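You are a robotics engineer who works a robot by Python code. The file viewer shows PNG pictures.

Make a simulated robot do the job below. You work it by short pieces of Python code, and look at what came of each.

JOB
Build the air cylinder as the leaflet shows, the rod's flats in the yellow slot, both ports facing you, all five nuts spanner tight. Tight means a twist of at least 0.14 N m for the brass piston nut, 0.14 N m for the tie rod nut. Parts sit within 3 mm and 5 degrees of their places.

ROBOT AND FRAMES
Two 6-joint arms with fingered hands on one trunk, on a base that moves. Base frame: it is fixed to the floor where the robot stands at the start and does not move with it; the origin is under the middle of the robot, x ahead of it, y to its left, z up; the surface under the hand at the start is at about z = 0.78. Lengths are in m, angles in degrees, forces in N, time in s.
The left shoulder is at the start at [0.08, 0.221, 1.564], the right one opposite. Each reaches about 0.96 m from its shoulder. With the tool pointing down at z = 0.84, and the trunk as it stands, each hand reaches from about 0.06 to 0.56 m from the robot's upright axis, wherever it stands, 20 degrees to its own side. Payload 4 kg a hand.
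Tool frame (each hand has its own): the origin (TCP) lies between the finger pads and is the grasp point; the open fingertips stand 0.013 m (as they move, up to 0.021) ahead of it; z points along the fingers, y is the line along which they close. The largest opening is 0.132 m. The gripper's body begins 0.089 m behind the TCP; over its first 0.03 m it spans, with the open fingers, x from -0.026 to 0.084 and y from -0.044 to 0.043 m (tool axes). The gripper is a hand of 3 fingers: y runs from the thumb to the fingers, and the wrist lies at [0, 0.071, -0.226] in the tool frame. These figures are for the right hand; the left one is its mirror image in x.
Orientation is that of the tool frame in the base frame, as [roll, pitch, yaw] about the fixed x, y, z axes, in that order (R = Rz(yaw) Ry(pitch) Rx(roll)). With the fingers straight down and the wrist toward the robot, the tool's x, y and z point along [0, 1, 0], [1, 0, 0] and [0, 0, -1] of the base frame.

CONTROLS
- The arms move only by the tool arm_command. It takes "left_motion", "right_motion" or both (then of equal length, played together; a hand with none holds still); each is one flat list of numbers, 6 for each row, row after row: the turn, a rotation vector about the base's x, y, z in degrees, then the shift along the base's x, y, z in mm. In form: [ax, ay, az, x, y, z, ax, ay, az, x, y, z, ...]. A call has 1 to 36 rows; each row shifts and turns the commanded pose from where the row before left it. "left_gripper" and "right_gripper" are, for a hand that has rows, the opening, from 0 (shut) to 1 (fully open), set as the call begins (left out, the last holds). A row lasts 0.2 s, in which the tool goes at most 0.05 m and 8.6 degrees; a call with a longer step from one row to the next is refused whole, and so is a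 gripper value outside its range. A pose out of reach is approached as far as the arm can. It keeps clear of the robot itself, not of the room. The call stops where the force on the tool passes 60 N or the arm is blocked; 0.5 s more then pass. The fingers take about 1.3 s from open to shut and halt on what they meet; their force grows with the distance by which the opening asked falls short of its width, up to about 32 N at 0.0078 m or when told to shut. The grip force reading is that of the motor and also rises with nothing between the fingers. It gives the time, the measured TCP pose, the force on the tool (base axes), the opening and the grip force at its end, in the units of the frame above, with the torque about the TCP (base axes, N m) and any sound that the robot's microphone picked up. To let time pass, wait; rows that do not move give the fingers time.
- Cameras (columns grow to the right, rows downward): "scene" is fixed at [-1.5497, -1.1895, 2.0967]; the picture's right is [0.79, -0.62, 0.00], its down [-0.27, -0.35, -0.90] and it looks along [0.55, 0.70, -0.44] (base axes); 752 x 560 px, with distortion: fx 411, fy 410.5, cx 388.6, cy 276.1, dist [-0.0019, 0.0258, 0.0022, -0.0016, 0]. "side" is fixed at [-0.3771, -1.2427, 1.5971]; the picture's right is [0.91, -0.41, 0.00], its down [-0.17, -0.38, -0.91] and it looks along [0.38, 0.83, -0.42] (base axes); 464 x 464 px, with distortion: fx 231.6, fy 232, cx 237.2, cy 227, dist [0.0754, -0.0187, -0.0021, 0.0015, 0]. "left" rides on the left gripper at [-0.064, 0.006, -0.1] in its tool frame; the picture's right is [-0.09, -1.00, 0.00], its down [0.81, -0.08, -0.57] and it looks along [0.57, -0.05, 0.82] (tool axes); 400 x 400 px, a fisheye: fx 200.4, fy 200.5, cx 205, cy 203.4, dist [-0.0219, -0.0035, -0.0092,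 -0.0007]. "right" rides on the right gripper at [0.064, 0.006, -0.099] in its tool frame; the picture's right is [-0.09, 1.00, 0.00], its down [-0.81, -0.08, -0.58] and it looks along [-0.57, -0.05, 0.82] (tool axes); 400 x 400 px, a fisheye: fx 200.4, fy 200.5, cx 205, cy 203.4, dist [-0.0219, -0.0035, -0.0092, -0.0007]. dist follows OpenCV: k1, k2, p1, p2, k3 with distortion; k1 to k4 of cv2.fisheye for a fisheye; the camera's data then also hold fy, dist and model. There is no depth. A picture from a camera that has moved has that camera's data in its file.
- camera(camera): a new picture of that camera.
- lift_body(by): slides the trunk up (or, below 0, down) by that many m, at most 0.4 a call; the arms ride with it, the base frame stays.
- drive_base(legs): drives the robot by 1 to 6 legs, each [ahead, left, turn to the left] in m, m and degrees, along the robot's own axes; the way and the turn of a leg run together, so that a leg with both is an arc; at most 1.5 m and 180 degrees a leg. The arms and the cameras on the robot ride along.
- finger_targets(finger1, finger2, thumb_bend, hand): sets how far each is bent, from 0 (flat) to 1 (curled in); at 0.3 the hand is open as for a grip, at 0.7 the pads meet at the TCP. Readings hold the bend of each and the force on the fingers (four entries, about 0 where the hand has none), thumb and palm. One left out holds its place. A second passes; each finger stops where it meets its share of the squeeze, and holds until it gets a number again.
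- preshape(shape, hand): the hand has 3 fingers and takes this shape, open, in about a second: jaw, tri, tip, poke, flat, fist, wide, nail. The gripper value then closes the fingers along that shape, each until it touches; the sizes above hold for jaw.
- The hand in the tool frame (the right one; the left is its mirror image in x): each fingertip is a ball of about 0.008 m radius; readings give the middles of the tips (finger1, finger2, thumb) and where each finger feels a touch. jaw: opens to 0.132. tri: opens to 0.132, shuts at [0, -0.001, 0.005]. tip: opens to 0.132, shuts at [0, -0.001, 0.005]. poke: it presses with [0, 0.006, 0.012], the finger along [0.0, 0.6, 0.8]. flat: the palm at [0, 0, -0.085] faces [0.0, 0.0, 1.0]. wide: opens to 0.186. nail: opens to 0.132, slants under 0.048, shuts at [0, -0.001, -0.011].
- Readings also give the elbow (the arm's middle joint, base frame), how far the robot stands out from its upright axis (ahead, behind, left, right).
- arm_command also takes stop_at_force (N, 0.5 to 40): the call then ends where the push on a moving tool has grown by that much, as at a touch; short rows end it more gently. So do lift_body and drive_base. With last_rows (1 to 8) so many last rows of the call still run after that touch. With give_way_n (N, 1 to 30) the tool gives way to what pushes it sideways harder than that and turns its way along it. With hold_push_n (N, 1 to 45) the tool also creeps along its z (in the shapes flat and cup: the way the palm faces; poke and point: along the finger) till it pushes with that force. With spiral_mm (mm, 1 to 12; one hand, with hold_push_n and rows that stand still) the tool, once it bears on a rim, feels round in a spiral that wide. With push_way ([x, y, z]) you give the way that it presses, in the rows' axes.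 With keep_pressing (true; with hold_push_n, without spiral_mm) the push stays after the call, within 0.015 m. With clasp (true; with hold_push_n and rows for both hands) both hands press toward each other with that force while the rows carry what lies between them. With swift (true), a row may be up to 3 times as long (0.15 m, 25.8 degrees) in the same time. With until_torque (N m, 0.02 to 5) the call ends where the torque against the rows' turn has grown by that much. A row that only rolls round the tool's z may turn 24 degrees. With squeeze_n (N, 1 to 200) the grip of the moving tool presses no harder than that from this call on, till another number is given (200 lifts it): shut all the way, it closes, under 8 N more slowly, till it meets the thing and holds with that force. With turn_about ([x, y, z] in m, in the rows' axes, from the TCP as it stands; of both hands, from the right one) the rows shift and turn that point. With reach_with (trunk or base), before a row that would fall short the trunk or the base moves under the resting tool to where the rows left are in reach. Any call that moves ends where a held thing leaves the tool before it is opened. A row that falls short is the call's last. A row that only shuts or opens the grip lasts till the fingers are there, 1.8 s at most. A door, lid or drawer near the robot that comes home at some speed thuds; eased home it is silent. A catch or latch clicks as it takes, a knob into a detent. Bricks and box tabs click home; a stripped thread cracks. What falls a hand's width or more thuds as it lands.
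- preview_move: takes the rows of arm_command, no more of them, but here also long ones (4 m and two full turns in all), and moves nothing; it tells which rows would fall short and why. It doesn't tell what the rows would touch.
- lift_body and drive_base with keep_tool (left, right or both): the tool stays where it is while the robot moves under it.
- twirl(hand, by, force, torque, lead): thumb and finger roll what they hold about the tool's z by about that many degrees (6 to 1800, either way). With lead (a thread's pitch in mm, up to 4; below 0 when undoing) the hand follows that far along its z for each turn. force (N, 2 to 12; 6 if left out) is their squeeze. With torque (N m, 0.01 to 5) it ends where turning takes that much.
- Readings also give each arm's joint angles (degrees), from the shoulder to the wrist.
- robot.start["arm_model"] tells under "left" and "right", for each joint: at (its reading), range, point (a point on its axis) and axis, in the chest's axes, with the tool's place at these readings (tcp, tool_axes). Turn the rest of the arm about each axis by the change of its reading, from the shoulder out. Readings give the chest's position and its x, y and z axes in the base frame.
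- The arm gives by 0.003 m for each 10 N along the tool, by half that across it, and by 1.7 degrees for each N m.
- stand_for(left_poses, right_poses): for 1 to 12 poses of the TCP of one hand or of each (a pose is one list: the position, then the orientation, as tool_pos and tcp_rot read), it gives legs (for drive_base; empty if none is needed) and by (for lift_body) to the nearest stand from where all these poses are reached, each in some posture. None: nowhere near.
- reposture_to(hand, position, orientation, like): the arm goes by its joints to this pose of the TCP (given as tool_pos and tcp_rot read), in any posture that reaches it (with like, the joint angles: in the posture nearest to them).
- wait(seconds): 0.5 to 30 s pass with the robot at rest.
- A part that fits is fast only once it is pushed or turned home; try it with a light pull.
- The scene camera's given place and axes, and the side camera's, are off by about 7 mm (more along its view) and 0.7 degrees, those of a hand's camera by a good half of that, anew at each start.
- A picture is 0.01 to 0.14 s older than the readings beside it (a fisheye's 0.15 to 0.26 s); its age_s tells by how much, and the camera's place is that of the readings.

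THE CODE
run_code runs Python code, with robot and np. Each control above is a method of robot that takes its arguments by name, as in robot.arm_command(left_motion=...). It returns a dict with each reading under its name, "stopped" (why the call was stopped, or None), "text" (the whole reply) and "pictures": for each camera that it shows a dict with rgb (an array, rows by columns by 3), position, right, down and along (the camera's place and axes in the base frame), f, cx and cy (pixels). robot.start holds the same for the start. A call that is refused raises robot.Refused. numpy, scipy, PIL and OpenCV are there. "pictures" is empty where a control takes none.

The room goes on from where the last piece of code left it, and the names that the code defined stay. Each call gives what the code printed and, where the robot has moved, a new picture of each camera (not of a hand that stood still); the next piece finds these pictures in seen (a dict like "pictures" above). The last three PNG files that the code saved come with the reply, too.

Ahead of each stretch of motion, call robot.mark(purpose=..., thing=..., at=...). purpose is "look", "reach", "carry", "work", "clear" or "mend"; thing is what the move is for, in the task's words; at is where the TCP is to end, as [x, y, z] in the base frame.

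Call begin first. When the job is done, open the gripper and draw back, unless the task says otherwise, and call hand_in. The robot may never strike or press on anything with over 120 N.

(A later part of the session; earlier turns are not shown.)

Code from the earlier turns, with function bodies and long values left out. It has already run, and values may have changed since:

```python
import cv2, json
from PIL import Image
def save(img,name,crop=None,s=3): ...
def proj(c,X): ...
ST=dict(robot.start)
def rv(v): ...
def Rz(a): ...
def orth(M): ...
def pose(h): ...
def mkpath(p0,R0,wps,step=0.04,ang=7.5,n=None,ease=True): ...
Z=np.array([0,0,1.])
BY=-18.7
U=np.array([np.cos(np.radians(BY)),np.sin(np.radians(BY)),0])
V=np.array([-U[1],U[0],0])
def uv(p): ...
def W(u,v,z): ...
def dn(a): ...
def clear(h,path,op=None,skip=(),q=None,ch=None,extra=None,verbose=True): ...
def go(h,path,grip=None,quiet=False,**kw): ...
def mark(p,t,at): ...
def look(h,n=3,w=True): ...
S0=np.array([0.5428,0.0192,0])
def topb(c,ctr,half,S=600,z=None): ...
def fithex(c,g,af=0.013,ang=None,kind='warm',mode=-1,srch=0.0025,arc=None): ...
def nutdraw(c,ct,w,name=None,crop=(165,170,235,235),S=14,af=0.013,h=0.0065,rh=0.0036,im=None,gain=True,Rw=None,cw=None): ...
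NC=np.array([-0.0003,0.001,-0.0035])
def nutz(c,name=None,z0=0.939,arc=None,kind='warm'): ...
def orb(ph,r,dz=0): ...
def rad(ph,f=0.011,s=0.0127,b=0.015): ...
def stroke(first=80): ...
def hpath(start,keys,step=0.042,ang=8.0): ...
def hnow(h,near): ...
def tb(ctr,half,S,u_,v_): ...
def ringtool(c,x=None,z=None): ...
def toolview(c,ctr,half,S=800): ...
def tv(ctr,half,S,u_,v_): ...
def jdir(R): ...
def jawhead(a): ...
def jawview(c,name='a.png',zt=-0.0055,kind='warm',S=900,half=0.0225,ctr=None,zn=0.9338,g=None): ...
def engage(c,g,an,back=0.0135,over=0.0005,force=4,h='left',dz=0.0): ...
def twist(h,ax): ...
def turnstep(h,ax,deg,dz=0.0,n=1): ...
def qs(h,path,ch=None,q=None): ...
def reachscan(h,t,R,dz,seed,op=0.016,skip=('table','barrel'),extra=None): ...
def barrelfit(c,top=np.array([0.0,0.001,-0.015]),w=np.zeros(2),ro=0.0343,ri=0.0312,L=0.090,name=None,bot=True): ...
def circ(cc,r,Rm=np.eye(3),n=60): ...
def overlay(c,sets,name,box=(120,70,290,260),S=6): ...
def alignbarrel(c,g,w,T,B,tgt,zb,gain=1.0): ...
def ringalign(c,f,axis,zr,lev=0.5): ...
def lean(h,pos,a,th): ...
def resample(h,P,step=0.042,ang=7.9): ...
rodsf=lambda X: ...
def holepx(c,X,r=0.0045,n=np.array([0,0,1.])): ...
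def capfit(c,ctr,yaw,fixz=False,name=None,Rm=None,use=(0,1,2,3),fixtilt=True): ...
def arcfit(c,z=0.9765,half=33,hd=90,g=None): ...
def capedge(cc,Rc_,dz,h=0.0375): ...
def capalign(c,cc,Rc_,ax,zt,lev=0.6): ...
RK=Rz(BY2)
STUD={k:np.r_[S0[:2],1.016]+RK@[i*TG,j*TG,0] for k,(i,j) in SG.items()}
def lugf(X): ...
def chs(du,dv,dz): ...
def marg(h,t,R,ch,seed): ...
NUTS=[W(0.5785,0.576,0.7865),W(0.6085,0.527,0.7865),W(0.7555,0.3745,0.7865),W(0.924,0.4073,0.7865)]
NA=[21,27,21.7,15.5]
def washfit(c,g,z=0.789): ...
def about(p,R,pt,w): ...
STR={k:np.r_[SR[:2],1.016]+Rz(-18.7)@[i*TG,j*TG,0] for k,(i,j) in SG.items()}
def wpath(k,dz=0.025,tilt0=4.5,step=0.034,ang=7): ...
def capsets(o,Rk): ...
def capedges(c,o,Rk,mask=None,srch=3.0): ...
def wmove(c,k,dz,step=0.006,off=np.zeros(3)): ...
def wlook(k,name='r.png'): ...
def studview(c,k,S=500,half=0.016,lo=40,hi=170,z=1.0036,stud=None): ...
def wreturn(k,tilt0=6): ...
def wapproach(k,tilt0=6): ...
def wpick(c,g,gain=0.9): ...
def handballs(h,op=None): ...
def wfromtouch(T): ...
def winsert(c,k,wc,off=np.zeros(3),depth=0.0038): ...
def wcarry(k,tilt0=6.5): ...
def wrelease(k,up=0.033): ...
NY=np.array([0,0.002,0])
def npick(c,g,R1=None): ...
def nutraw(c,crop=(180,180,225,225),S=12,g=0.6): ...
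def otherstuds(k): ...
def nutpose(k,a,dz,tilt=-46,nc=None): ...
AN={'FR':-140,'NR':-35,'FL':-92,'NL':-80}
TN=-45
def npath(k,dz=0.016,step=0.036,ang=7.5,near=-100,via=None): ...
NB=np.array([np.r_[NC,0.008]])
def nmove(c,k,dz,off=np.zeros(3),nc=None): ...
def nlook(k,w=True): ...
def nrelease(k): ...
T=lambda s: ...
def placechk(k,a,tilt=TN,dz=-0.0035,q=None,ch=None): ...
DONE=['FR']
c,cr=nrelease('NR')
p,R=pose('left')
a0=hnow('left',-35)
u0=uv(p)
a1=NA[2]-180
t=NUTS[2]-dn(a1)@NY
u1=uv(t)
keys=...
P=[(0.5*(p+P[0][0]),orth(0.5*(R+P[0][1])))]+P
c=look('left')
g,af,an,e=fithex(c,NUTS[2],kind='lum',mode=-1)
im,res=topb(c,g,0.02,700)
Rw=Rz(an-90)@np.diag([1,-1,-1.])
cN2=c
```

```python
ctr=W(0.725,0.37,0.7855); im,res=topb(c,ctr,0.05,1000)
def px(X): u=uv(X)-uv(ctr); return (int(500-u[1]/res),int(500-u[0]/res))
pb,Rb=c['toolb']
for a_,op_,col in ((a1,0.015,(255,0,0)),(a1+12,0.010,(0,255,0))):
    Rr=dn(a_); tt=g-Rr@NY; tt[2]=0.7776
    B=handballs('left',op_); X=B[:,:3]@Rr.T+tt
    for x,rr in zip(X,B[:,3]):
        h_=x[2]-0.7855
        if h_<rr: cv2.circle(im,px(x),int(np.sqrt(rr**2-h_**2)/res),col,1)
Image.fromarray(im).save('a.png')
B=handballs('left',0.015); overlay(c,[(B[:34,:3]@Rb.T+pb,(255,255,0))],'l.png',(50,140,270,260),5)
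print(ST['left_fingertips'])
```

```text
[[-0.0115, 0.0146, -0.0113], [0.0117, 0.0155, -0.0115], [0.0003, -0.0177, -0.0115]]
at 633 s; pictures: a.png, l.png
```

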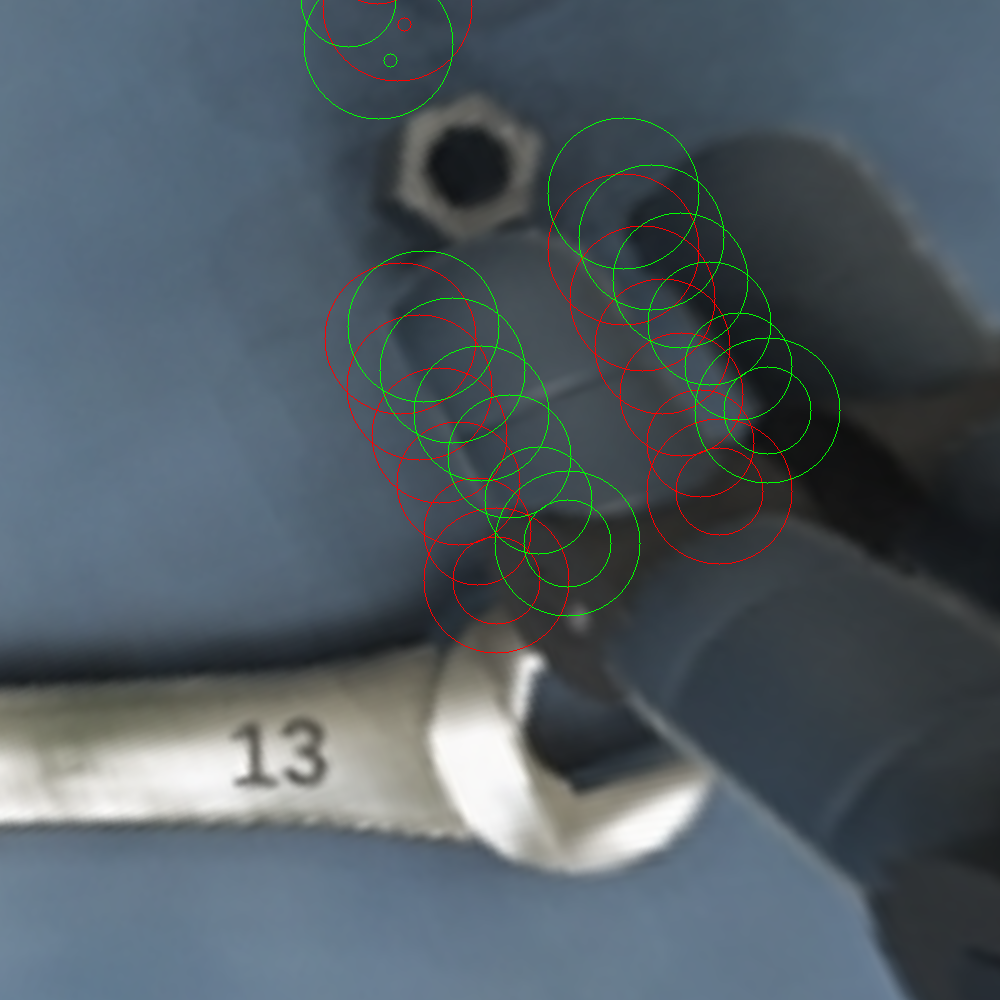

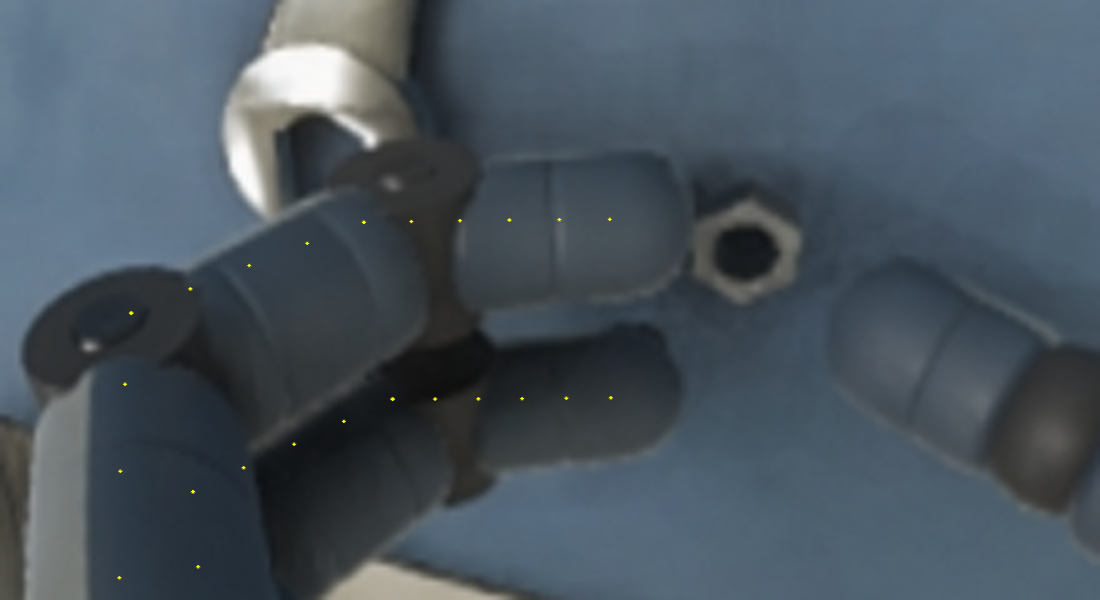

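```python
pb,Rb=c['toolb']; R1=Rz(-6)@Rb
print(reachscan('left',g-0.010*Z,R1,0,ST['left_joint angles'],skip=('table',)))
c2=npick(c,g,R1)
```

```text
(array([  -9,   14,    0,   46,  -37,  -27, -126]), {'leaflet': 0.026})
 tips [[-0.0115, 0.0146, -0.0113], [0.0117, 0.0155, -0.0115], [0.0003, -0.0158, -0.0128]] ff [0.0, 0.0, 0.0, 0.0, 4.2, 0.0] bend [0.71, 0.71, 0.51] {'left_touch': [None, None, [0.0006, -0.0138, -0.0022]], 'the left tool went since the first touch': [-0.0005, 0.0017, -0.0056]}
t=636.6 stopped=None
 left pos=[0.8408, 0.1113, 0.7779] rot=[179.8, 0.1, -92.8] F=[0.6, -0.4, 2.1] M=[0.01, -0.01, -0.01] open=0.0025 grip=4.4 q=[-9.2, 12.8, 0.0, 47.4, -36.0, -27.7, -127.5]
 tips [[-0.0119, 0.0085, -0.011], [0.0129, 0.0079, -0.0107], [0.0001, -0.0097, -0.0139]] ff [3.4, 3.2, 0.0, 0.1, 5.2, 0.0] bend [0.74, 0.74, 0.57] {'left_touch': [[-0.0068, 0.0037, -0.0052], [0.0066, 0.0034, -0.0053], [-0.0001, -0.004, -0.0088]], 'the left tool went since the first touch': [-0.0005, 0.0017, -0.0056]}
t=638.0 stopped=None
 left pos=[0.8414, 0.1107, 0.7967] rot=[179.8, 0.1, -92.8] F=[0.7, 0.1, -0.3] M=[0.01, 0.04, 0.0] open=0.0018 grip=5.0 q=[-9.3, 10.1, 0.0, 54.8, -31.4, -31.7, -132.7]
 tips [[-0.0121, 0.0081, -0.0115], [0.0129, 0.0079, -0.0107], [0.0004, -0.0072, -0.0139]] ff [3.4, 3.1, 0.1, 0.1, 3.4, 0.0] bend [0.74, 0.74, 0.58] {'left_touch': [[-0.0074, 0.0035, -0.0041], [0.0069, 0.0028, -0.004], [0.0, -0.0025, -0.0088]], 'the left tool went since the first touch': [-0.0005, 0.0017, -0.0056]}
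 tips [[-0.0121, 0.0081, -0.0115], [0.0129, 0.0079, -0.0107], [0.0003, -0.0088, -0.0132]] ff [3.7, 3.5, 0.0, 0.1, 3.9, 0.0] bend [0.74, 0.74, 0.58] {'left_touch': [[-0.0073, 0.0028, -0.0036], [0.0065, 0.0031, -0.0044], [0.0001, -0.0031, -0.0088]], 'the left tool went since the first touch': [-0.0005, 0.0017, -0.0056]}
at 638 s; pictures: scene, left, side, l.png
```

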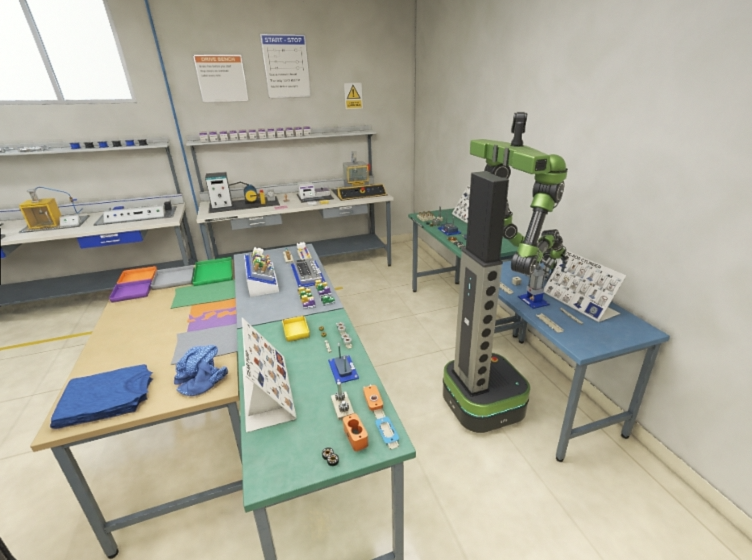

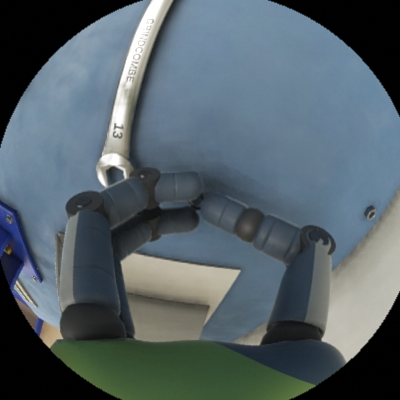

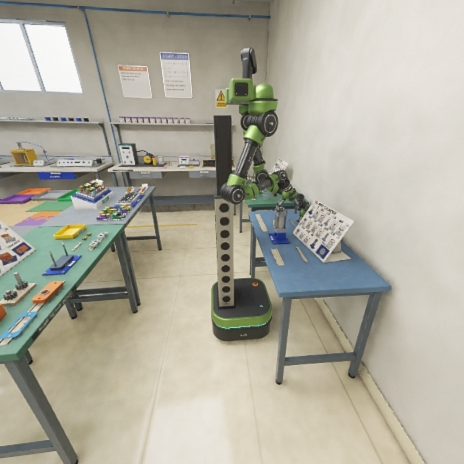

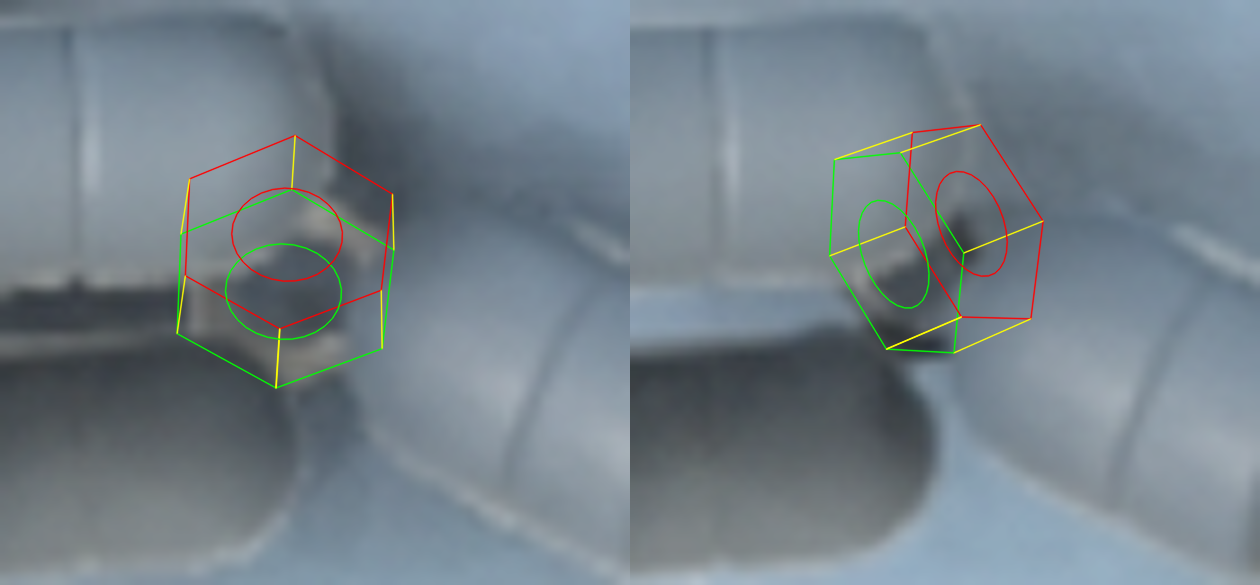

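```python
ims=[]
for cc in (cN2,c2):
    im,res=topb(cc,NUTS[3],0.07,700); im=np.clip((im/255.)**0.8*300,0,255).astype(np.uint8)
    cv2.drawMarker(im,(350,350),(255,0,0),0,10); cv2.line(im,(0,int(350-(0.975-0.924)/res)),(700,int(350-(0.975-0.924)/res)),(255,255,0),1); ims.append(im)
Image.fromarray(np.hstack(ims)).save('a.png')
for a in (-70,-80,-92,-105,-120): print(a,placechk('FL',a))
p,R=pose('left'); u0=uv(p)
via=[(W(u0[0]-0.02,u0[1]+0.008,0.85),-158,T(0.08)),(W(0.66,0.375,0.96),-128,T(0.5))]
P=npath('FL',near=-160,via=via,step=0.035); clear('left',P,op=0.001,skip=('table',),extra=NB); print(np.round(qs('left',P)).astype(int))
```

```text
-70 {'NL': 33.7, 'NR': 52.5, 'FR': 31.6, 'lug': 5.6, 'cap': 1.6, 'right hand': 128.1}
-80 {'NL': 33.0, 'NR': 51.0, 'FR': 32.9, 'lug': 6.0, 'cap': 1.7, 'right hand': 130.0}
-92 {'NL': 32.9, 'NR': 50.0, 'FR': 34.7, 'lug': 6.5, 'cap': 1.8, 'right hand': 128.6}
-105 {'NL': 33.4, 'NR': 50.0, 'FR': 32.3, 'lug': 6.7, 'cap': 1.6, 'right hand': 126.7}
-120 {'NL': 33.8, 'NR': 51.4, 'FR': 30.7, 'lug': 8.4, 'cap': 1.3, 'right hand': 125.8}
left 14 rows; ikerr 0.0 jump 11 margin 9 [ -20  -19    0  122    5 -102  -70] {'leaflet': (0.039, 0), 'cage': (0.007, 13), 'barrel': (0.05, 13), 'lug': (0.017, 13), 'cap': (0.021, 13)}
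[[  -8    7    0   65  -26  -40 -137    0]
 [  -8    4    0   74  -24  -50 -137    0]
 [  -8    3    0   81  -22  -60 -135    0]
 [  -7    2    0   86  -20  -68 -133    0]
 [  -6    1    0   91  -18  -76 -130    0]
 [  -5    0    0   95  -16  -83 -127    0]
 [  -4   -2    0  100  -14  -89 -123    0]
 [  -3   -4    0  105  -11  -95 -119    0]
 [  -3   -7    0  110   -8 -100 -113    0]
 [  -4  -11    0  115   -5 -103 -107    0]
 [  -5  -14    0  120   -1 -105  -99    0]
 [  -9  -17    0  123    2 -106  -90    0]
 [ -14  -19    0  124    4 -105  -79    0]
 [ -20  -19    0  122    5 -102  -70    0]]
at 638 s; pictures: a.png
```

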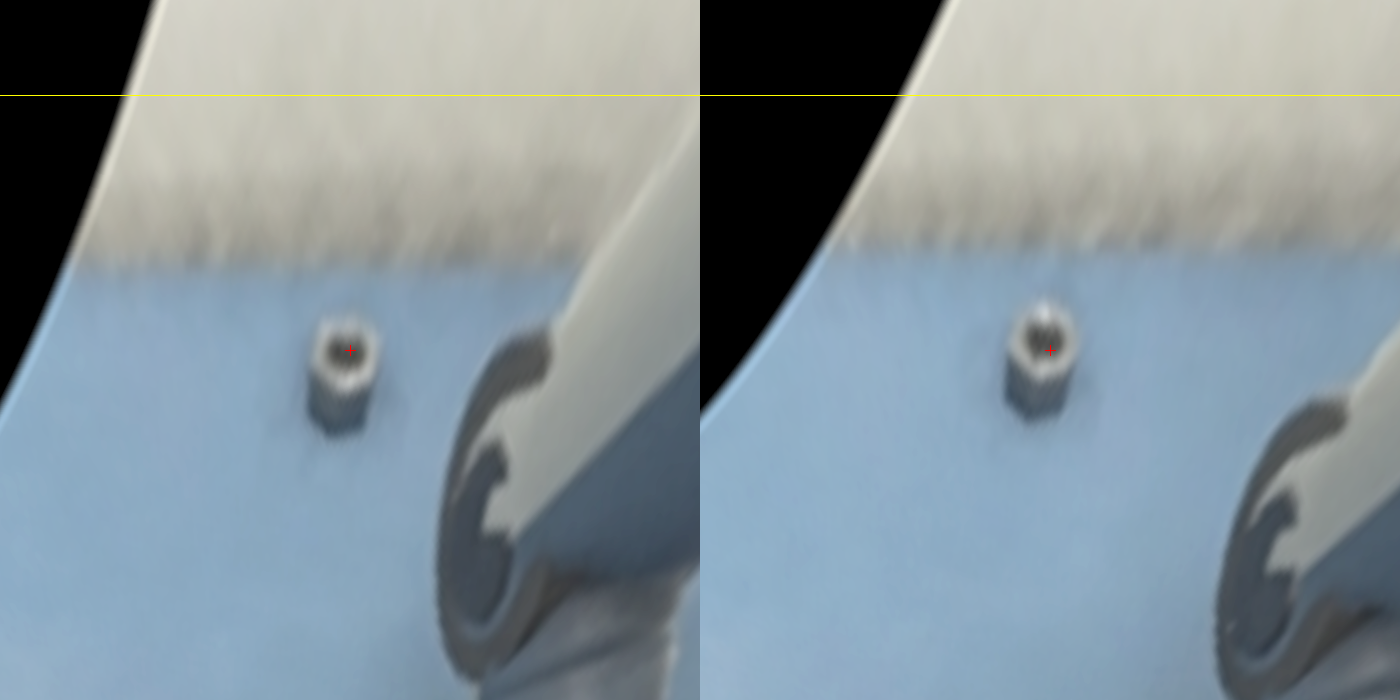

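```python
NUTS[3]=W(0.925,0.408,0.7865)
P=npath('FL',near=-160,via=via,step=0.032,ang=7); clear('left',P,op=0.001,skip=('table',),extra=NB)
mark('carry','tie rod nut',nutpose('FL',AN['FL'],-0.0035,TN)[0])
r=go('left',P)
c,e=nlook('FL')
overlay(c,capsets(S0,RK),'a.png',(120,110,290,280),6)
```

```text
left 15 rows; ikerr 0.0 jump 10 margin 9 [ -20  -19    0  122    5 -102  -70] {'leaflet': (0.039, 0), 'cage': (0.007, 14), 'barrel': (0.05, 14), 'lug': (0.017, 14), 'cap': (0.021, 14)}
t=641.9 stopped=None
 left pos=[0.5765, 0.0353, 1.0276] rot=[135.2, 0.0, -20.6] F=[-0.7, -0.4, -0.8] M=[-0.01, 0.0, 0.0] open=0.0015 grip=4.8 q=[-21.1, -19.1, 0.0, 122.3, 4.6, -101.6, -69.8]
nut-stud [-2.7  0.3 16.1] F [0.8, 0.2, 0.3]
 tips [[-0.0121, 0.0081, -0.0115], [0.0129, 0.0079, -0.0107], [0.0005, -0.0077, -0.0141]] ff [3.7, 3.5, 0.0, 0.0, 3.6, 0.0] bend [0.74, 0.74, 0.58] {'left_touch': [[-0.0069, 0.0035, -0.004], [0.0064, 0.0021, -0.0045], [0.0004, -0.0028, -0.0086]], 'the left tool went since the first touch': [-0.0005, 0.0017, -0.0056]}
at 642 s; pictures: scene, left, side, l.png, a.png
```

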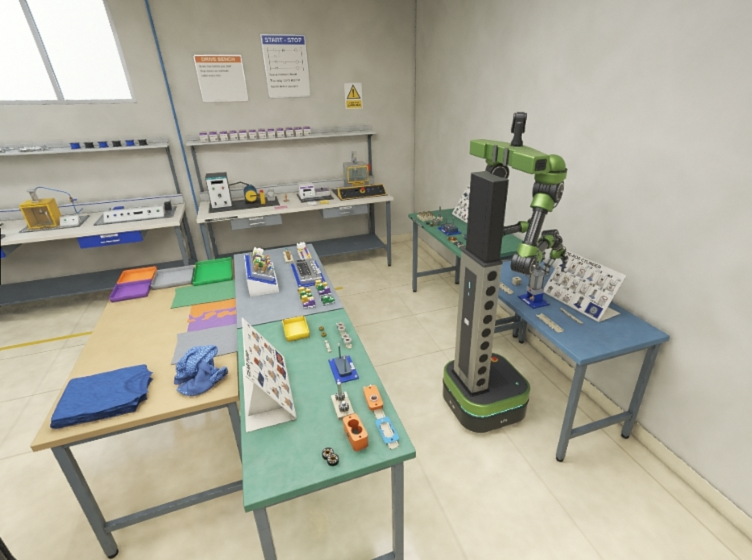

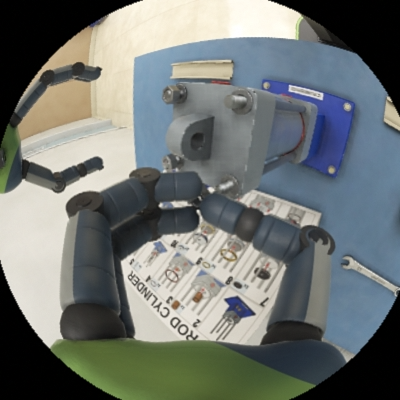

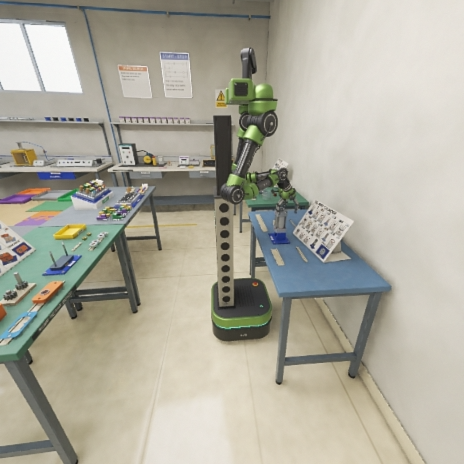

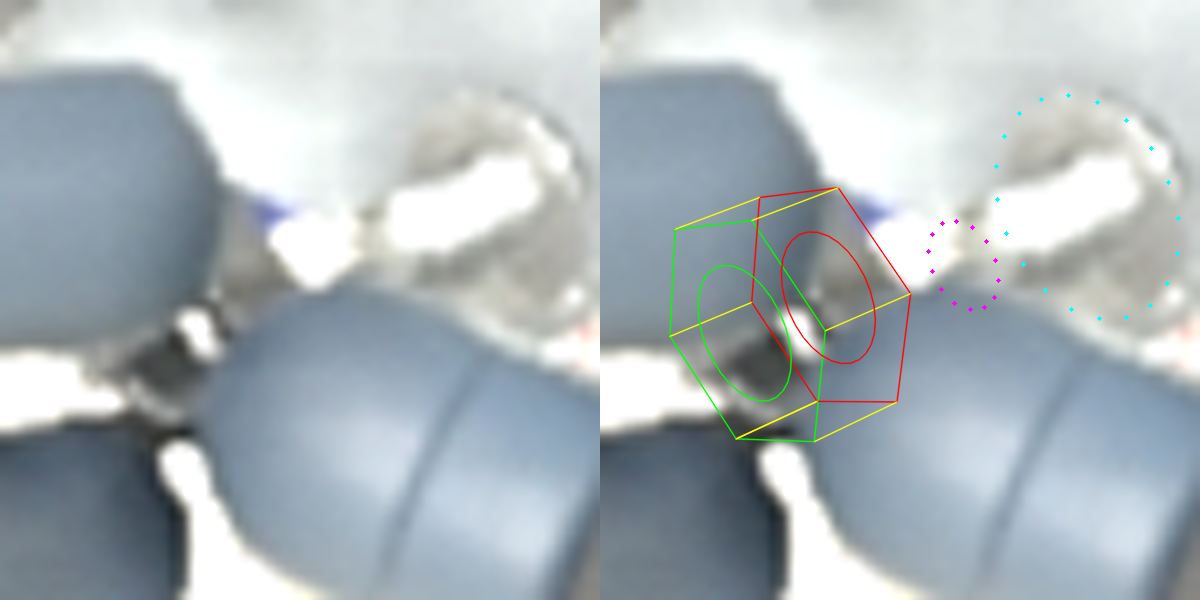

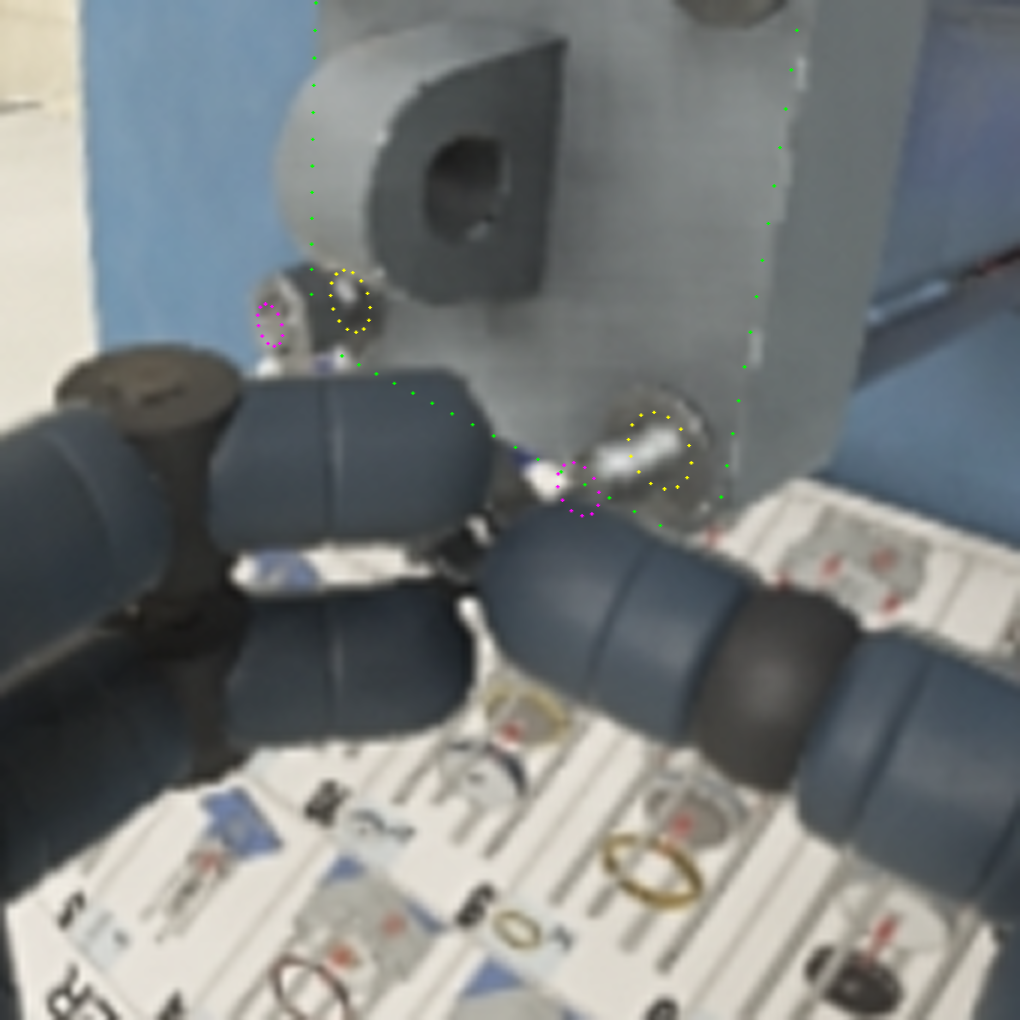

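```python
OFF=0.0007*V
p,R,d=nmove(c,'FL',0.0065,off=OFF); r=go('left',mkpath(p,R,[(p+d*[1,1,0.55],R,0.004),(p+d,R,0.004)]),stop_at_force=3)
c,e=nlook('FL')
overlay(c,capsets(S0,RK),'a.png',(150,70,270,230),7)
cr=look('right',w=False); save(cr['rgb'],'r.png',(150,240,250,340),10)
```

```text
t=643.6 stopped=None
 left pos=[0.5796, 0.0345, 1.0191] rot=[135.1, -0.1, -20.7] F=[1.1, -0.5, -0.4] M=[0.0, 0.04, -0.03] open=0.0015 grip=5.6 q=[-20.7, -18.8, 0.0, 120.6, 4.7, -100.1, -70.3]
nut-stud [0.9 0.1 6.5] F [0.6, 0.8, -0.6]
 tips [[-0.0121, 0.0081, -0.0115], [0.0129, 0.0079, -0.0107], [0.0005, -0.0077, -0.0141]] ff [3.7, 3.5, 0.0, 0.1, 3.7, 0.0] bend [0.74, 0.74, 0.58] {'left_touch': [[-0.0068, 0.0029, -0.0038], [0.0069, 0.0024, -0.004], [0.0003, -0.0029, -0.009]], 'the left tool went since the first touch': [-0.0005, 0.0017, -0.0056]}
at 644 s; pictures: scene, left, side, l.png, a.png, r.png
```

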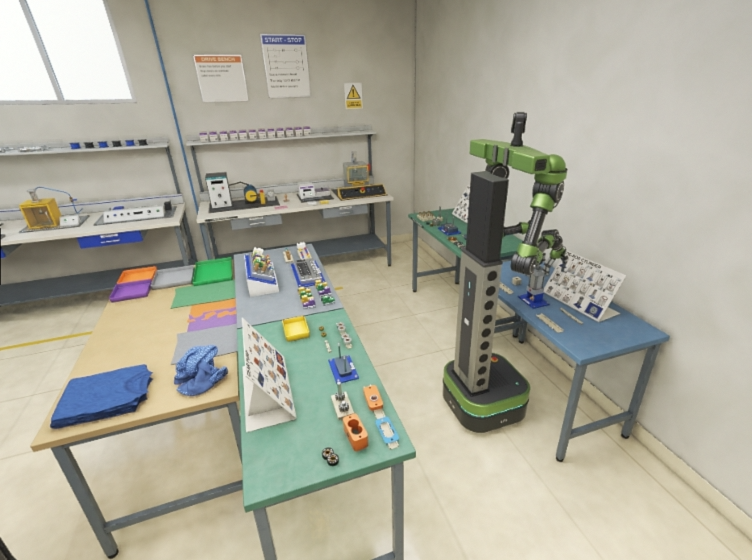

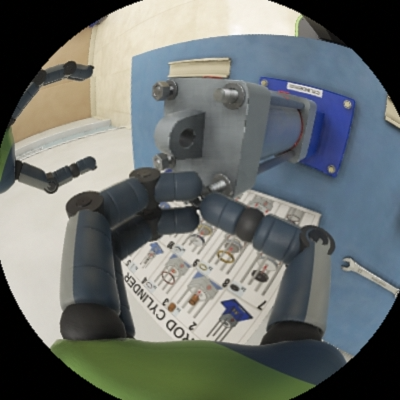

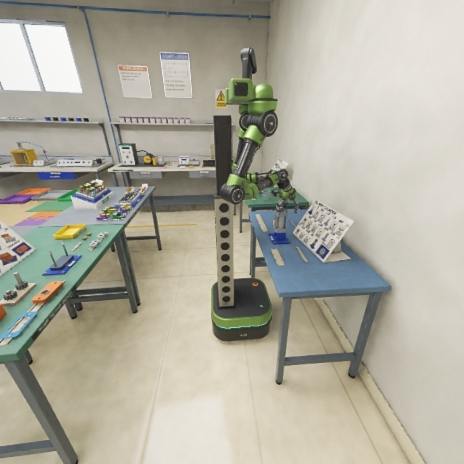

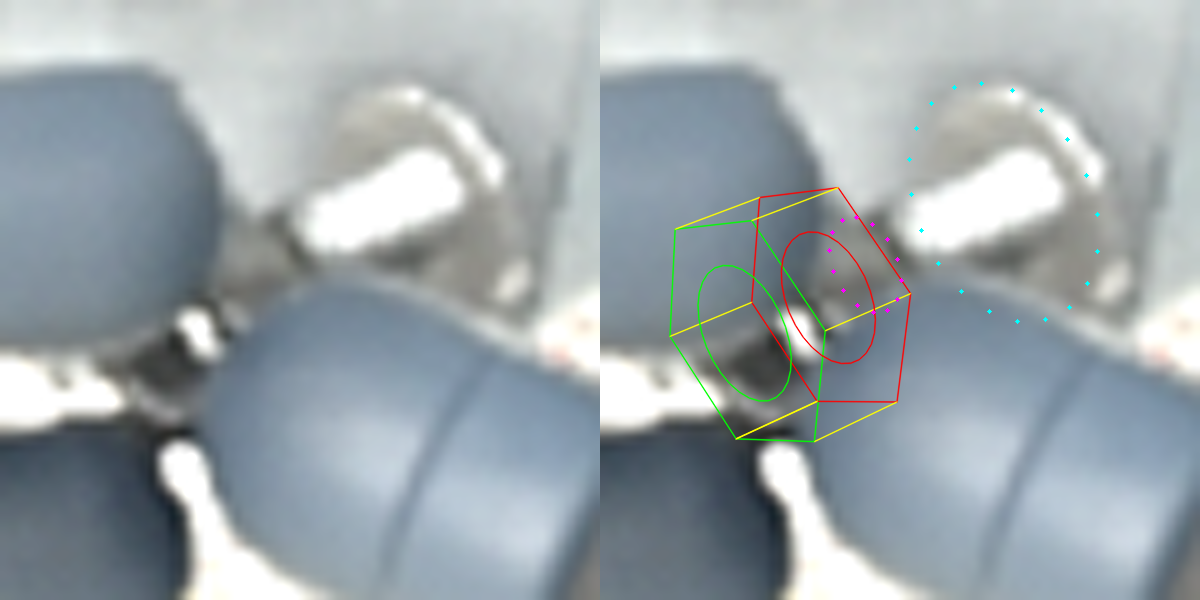

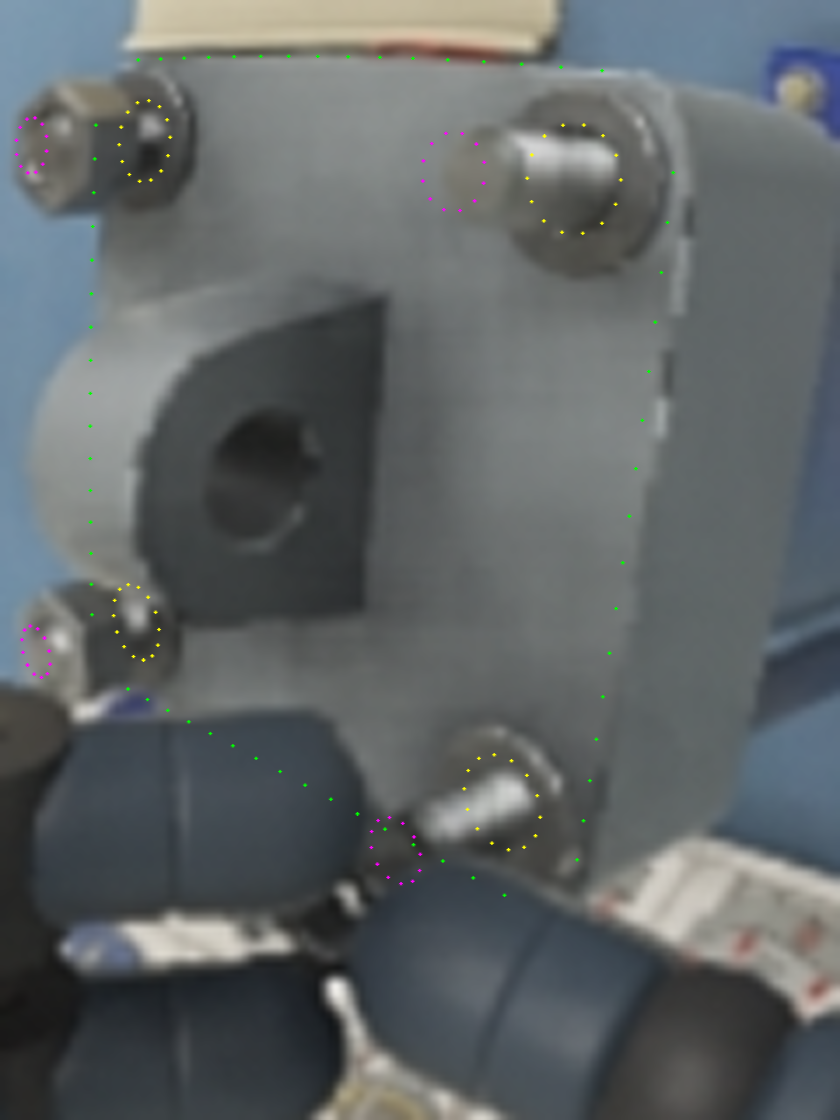

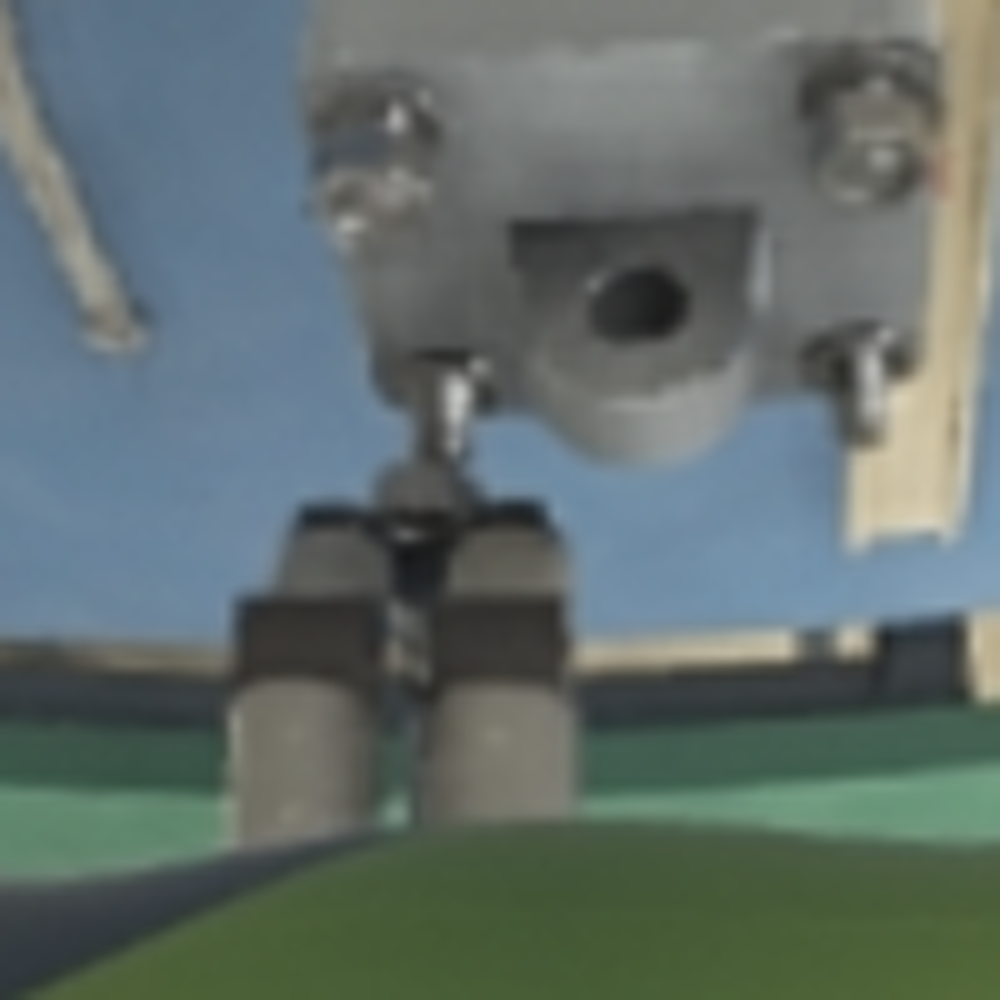

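```python
cr=look('right',n=5,w=False); c=look('left',n=5,w=False); pb,Rb=c['toolb']; print(uv(pb+Rb@NC-STUD['FL'])*1000, uv(pose('left')[0]+pose('left')[1]@NC-STUD['FL'])*1000)
crop=(172,265,212,305); S_=20
raw=nutraw(cr,crop,S_,0.8); im=nutdraw(cr,None,None,crop=crop,S=S_,im=raw.copy(),Rw=Rb@rv([47,0,0]),cw=pb+Rb@NC-STUD['FL']+STR['FL'],rh=0.0041)
for X,col in ((circ(STR['FL'],0.003,n=14),(255,0,255)),(circ(STR['FL']-0.0124*Z,0.008,n=20),(0,255,255))):
    for a,b in proj(cr,X): cv2.circle(im,(int((a-crop[0]+.5)*S_),int((b-crop[1]+.5)*S_)),3,col,-1)
Image.fromarray(np.hstack([raw,im])).save('r.png')
overlay(c,capsets(S0,RK),'a.png',(150,70,270,230),7)
for n_,d_ in (('U',U),('V',V),('Z',Z)): print(n_,'right px/mm',proj(cr,STR['FL'][None]+0.001*d_)-proj(cr,STR['FL'][None]),'left',proj(c,STUD['FL'][None]+0.001*d_)-proj(c,STUD['FL'][None]))
```

```text
[0.9256 0.076  6.538 ] [1.203  0.1998 6.0851]
U right px/mm [[-0.7401  0.0188]] left [[-0.1129  1.4341]]
V right px/mm [[0.1058 0.3735]] left [[1.1957 0.6612]]
Z right px/mm [[-0.0312  0.6188]] left [[-1.1727  0.5338]]
at 644 s; pictures: r.png, a.png
```

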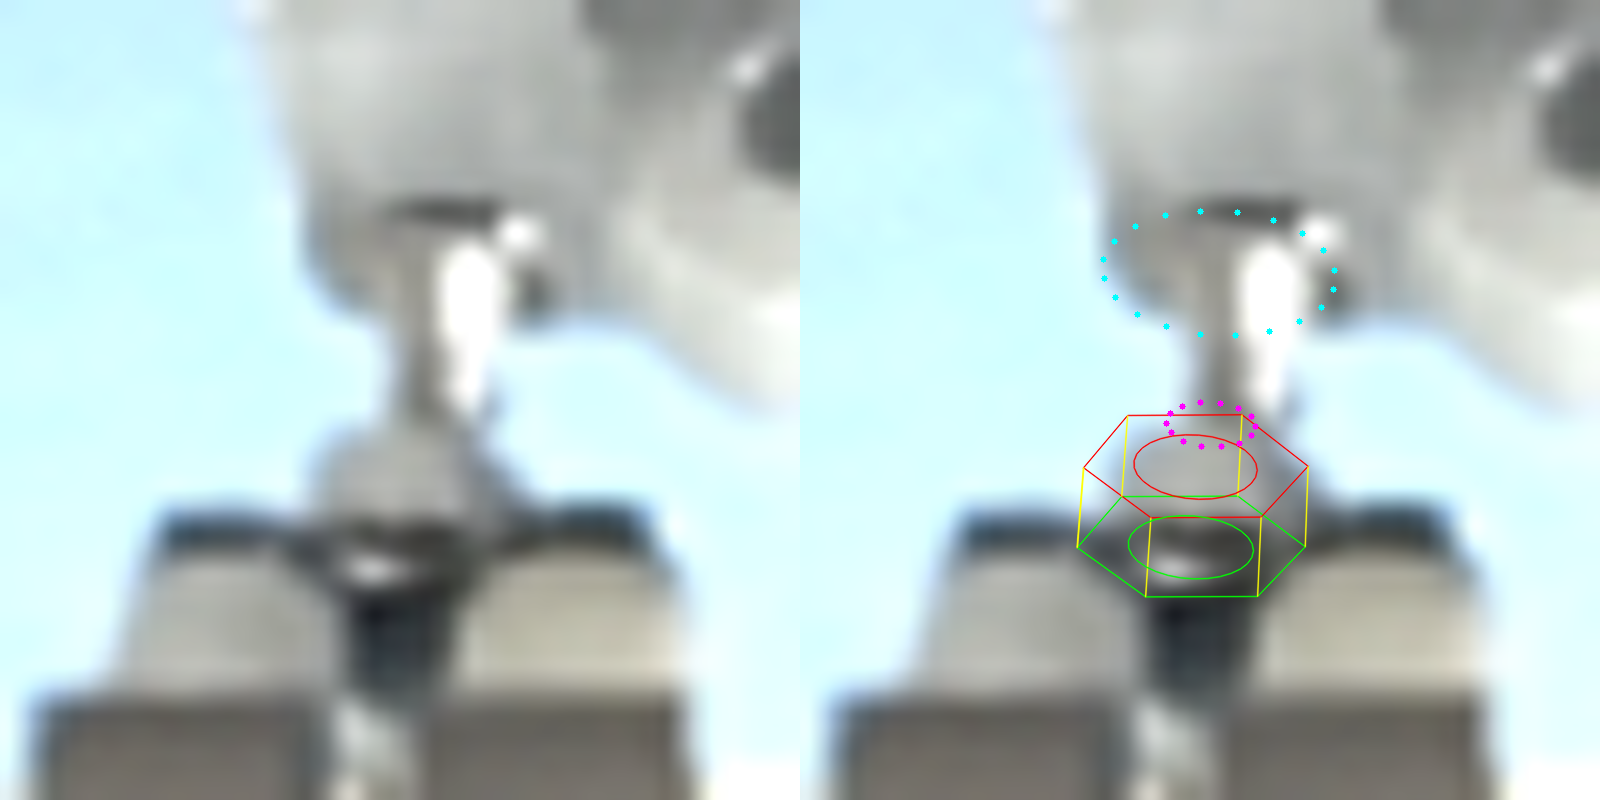

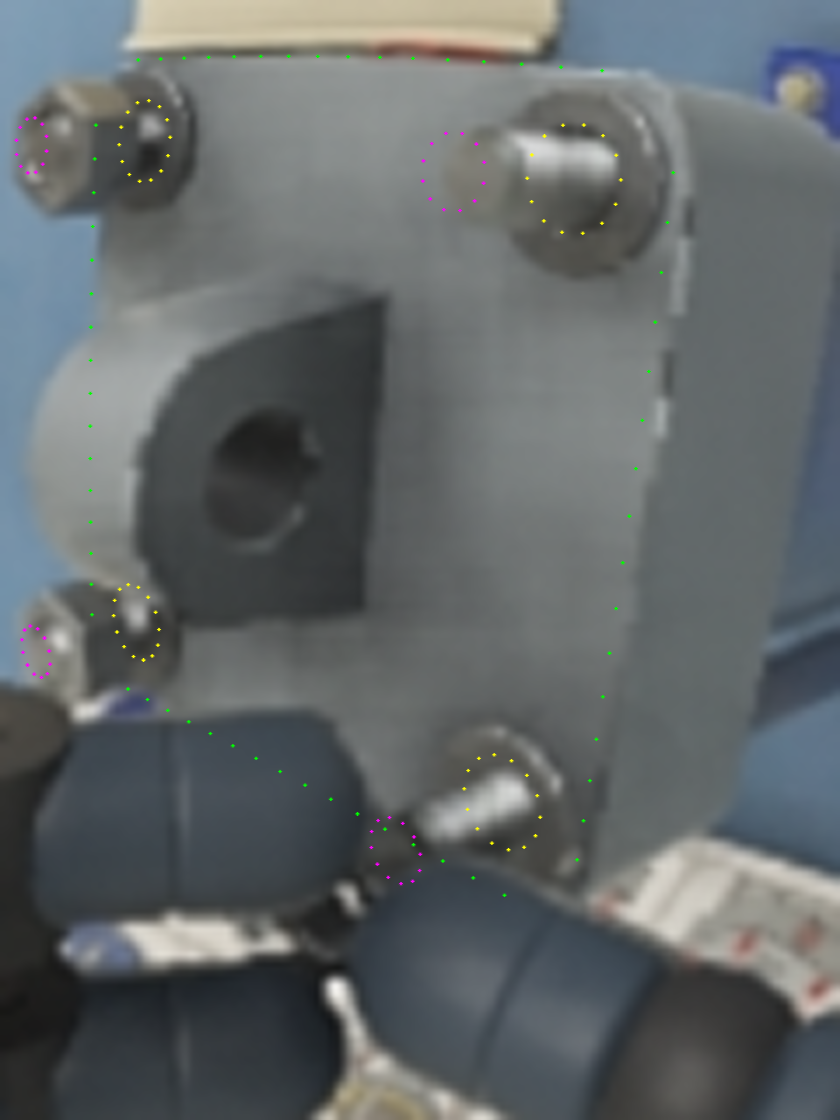

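```python
p,R,d=nmove(c,'FL',-0.0042,off=0.0004*U+0.0005*V); r=go('left',mkpath(p,R,[(p+d*[1,1,0.15],R,0.002),(p+d,R,0.0015)]),stop_at_force=3)
c,e=nlook('FL'); print(ST['left_mean force'])
cr=look('right',w=False); save(cr['rgb'],'r.png',(150,240,250,340),10)
```

```text
t=646.0 stopped=None
 left pos=[0.5776, 0.0355, 1.0085] rot=[135.1, 0.0, -20.7] F=[-1.5, 2.1, -0.6] M=[-0.03, -0.02, -0.01] open=0.0015 grip=5.0 q=[-20.7, -19.1, 0.0, 119.0, 4.7, -98.2, -70.5]
nut-stud [-1.1  0.8 -3.6] F [-1.9, 1.7, 0.0]
 tips [[-0.0121, 0.0081, -0.0115], [0.0129, 0.0079, -0.0107], [0.0005, -0.0077, -0.0141]] ff [5.2, 2.8, 0.1, 0.0, 4.9, 0.1] bend [0.74, 0.75, 0.58] {'left_touch': [[-0.0071, 0.0035, -0.0043], [0.0075, 0.0024, -0.004], [-0.0003, -0.0034, -0.0088]], 'the left tool went since the first touch': [-0.0005, 0.0017, -0.0056]}
[-1.87, 1.72, -0.09]
at 646 s; pictures: scene, left, side, l.png, r.png
```

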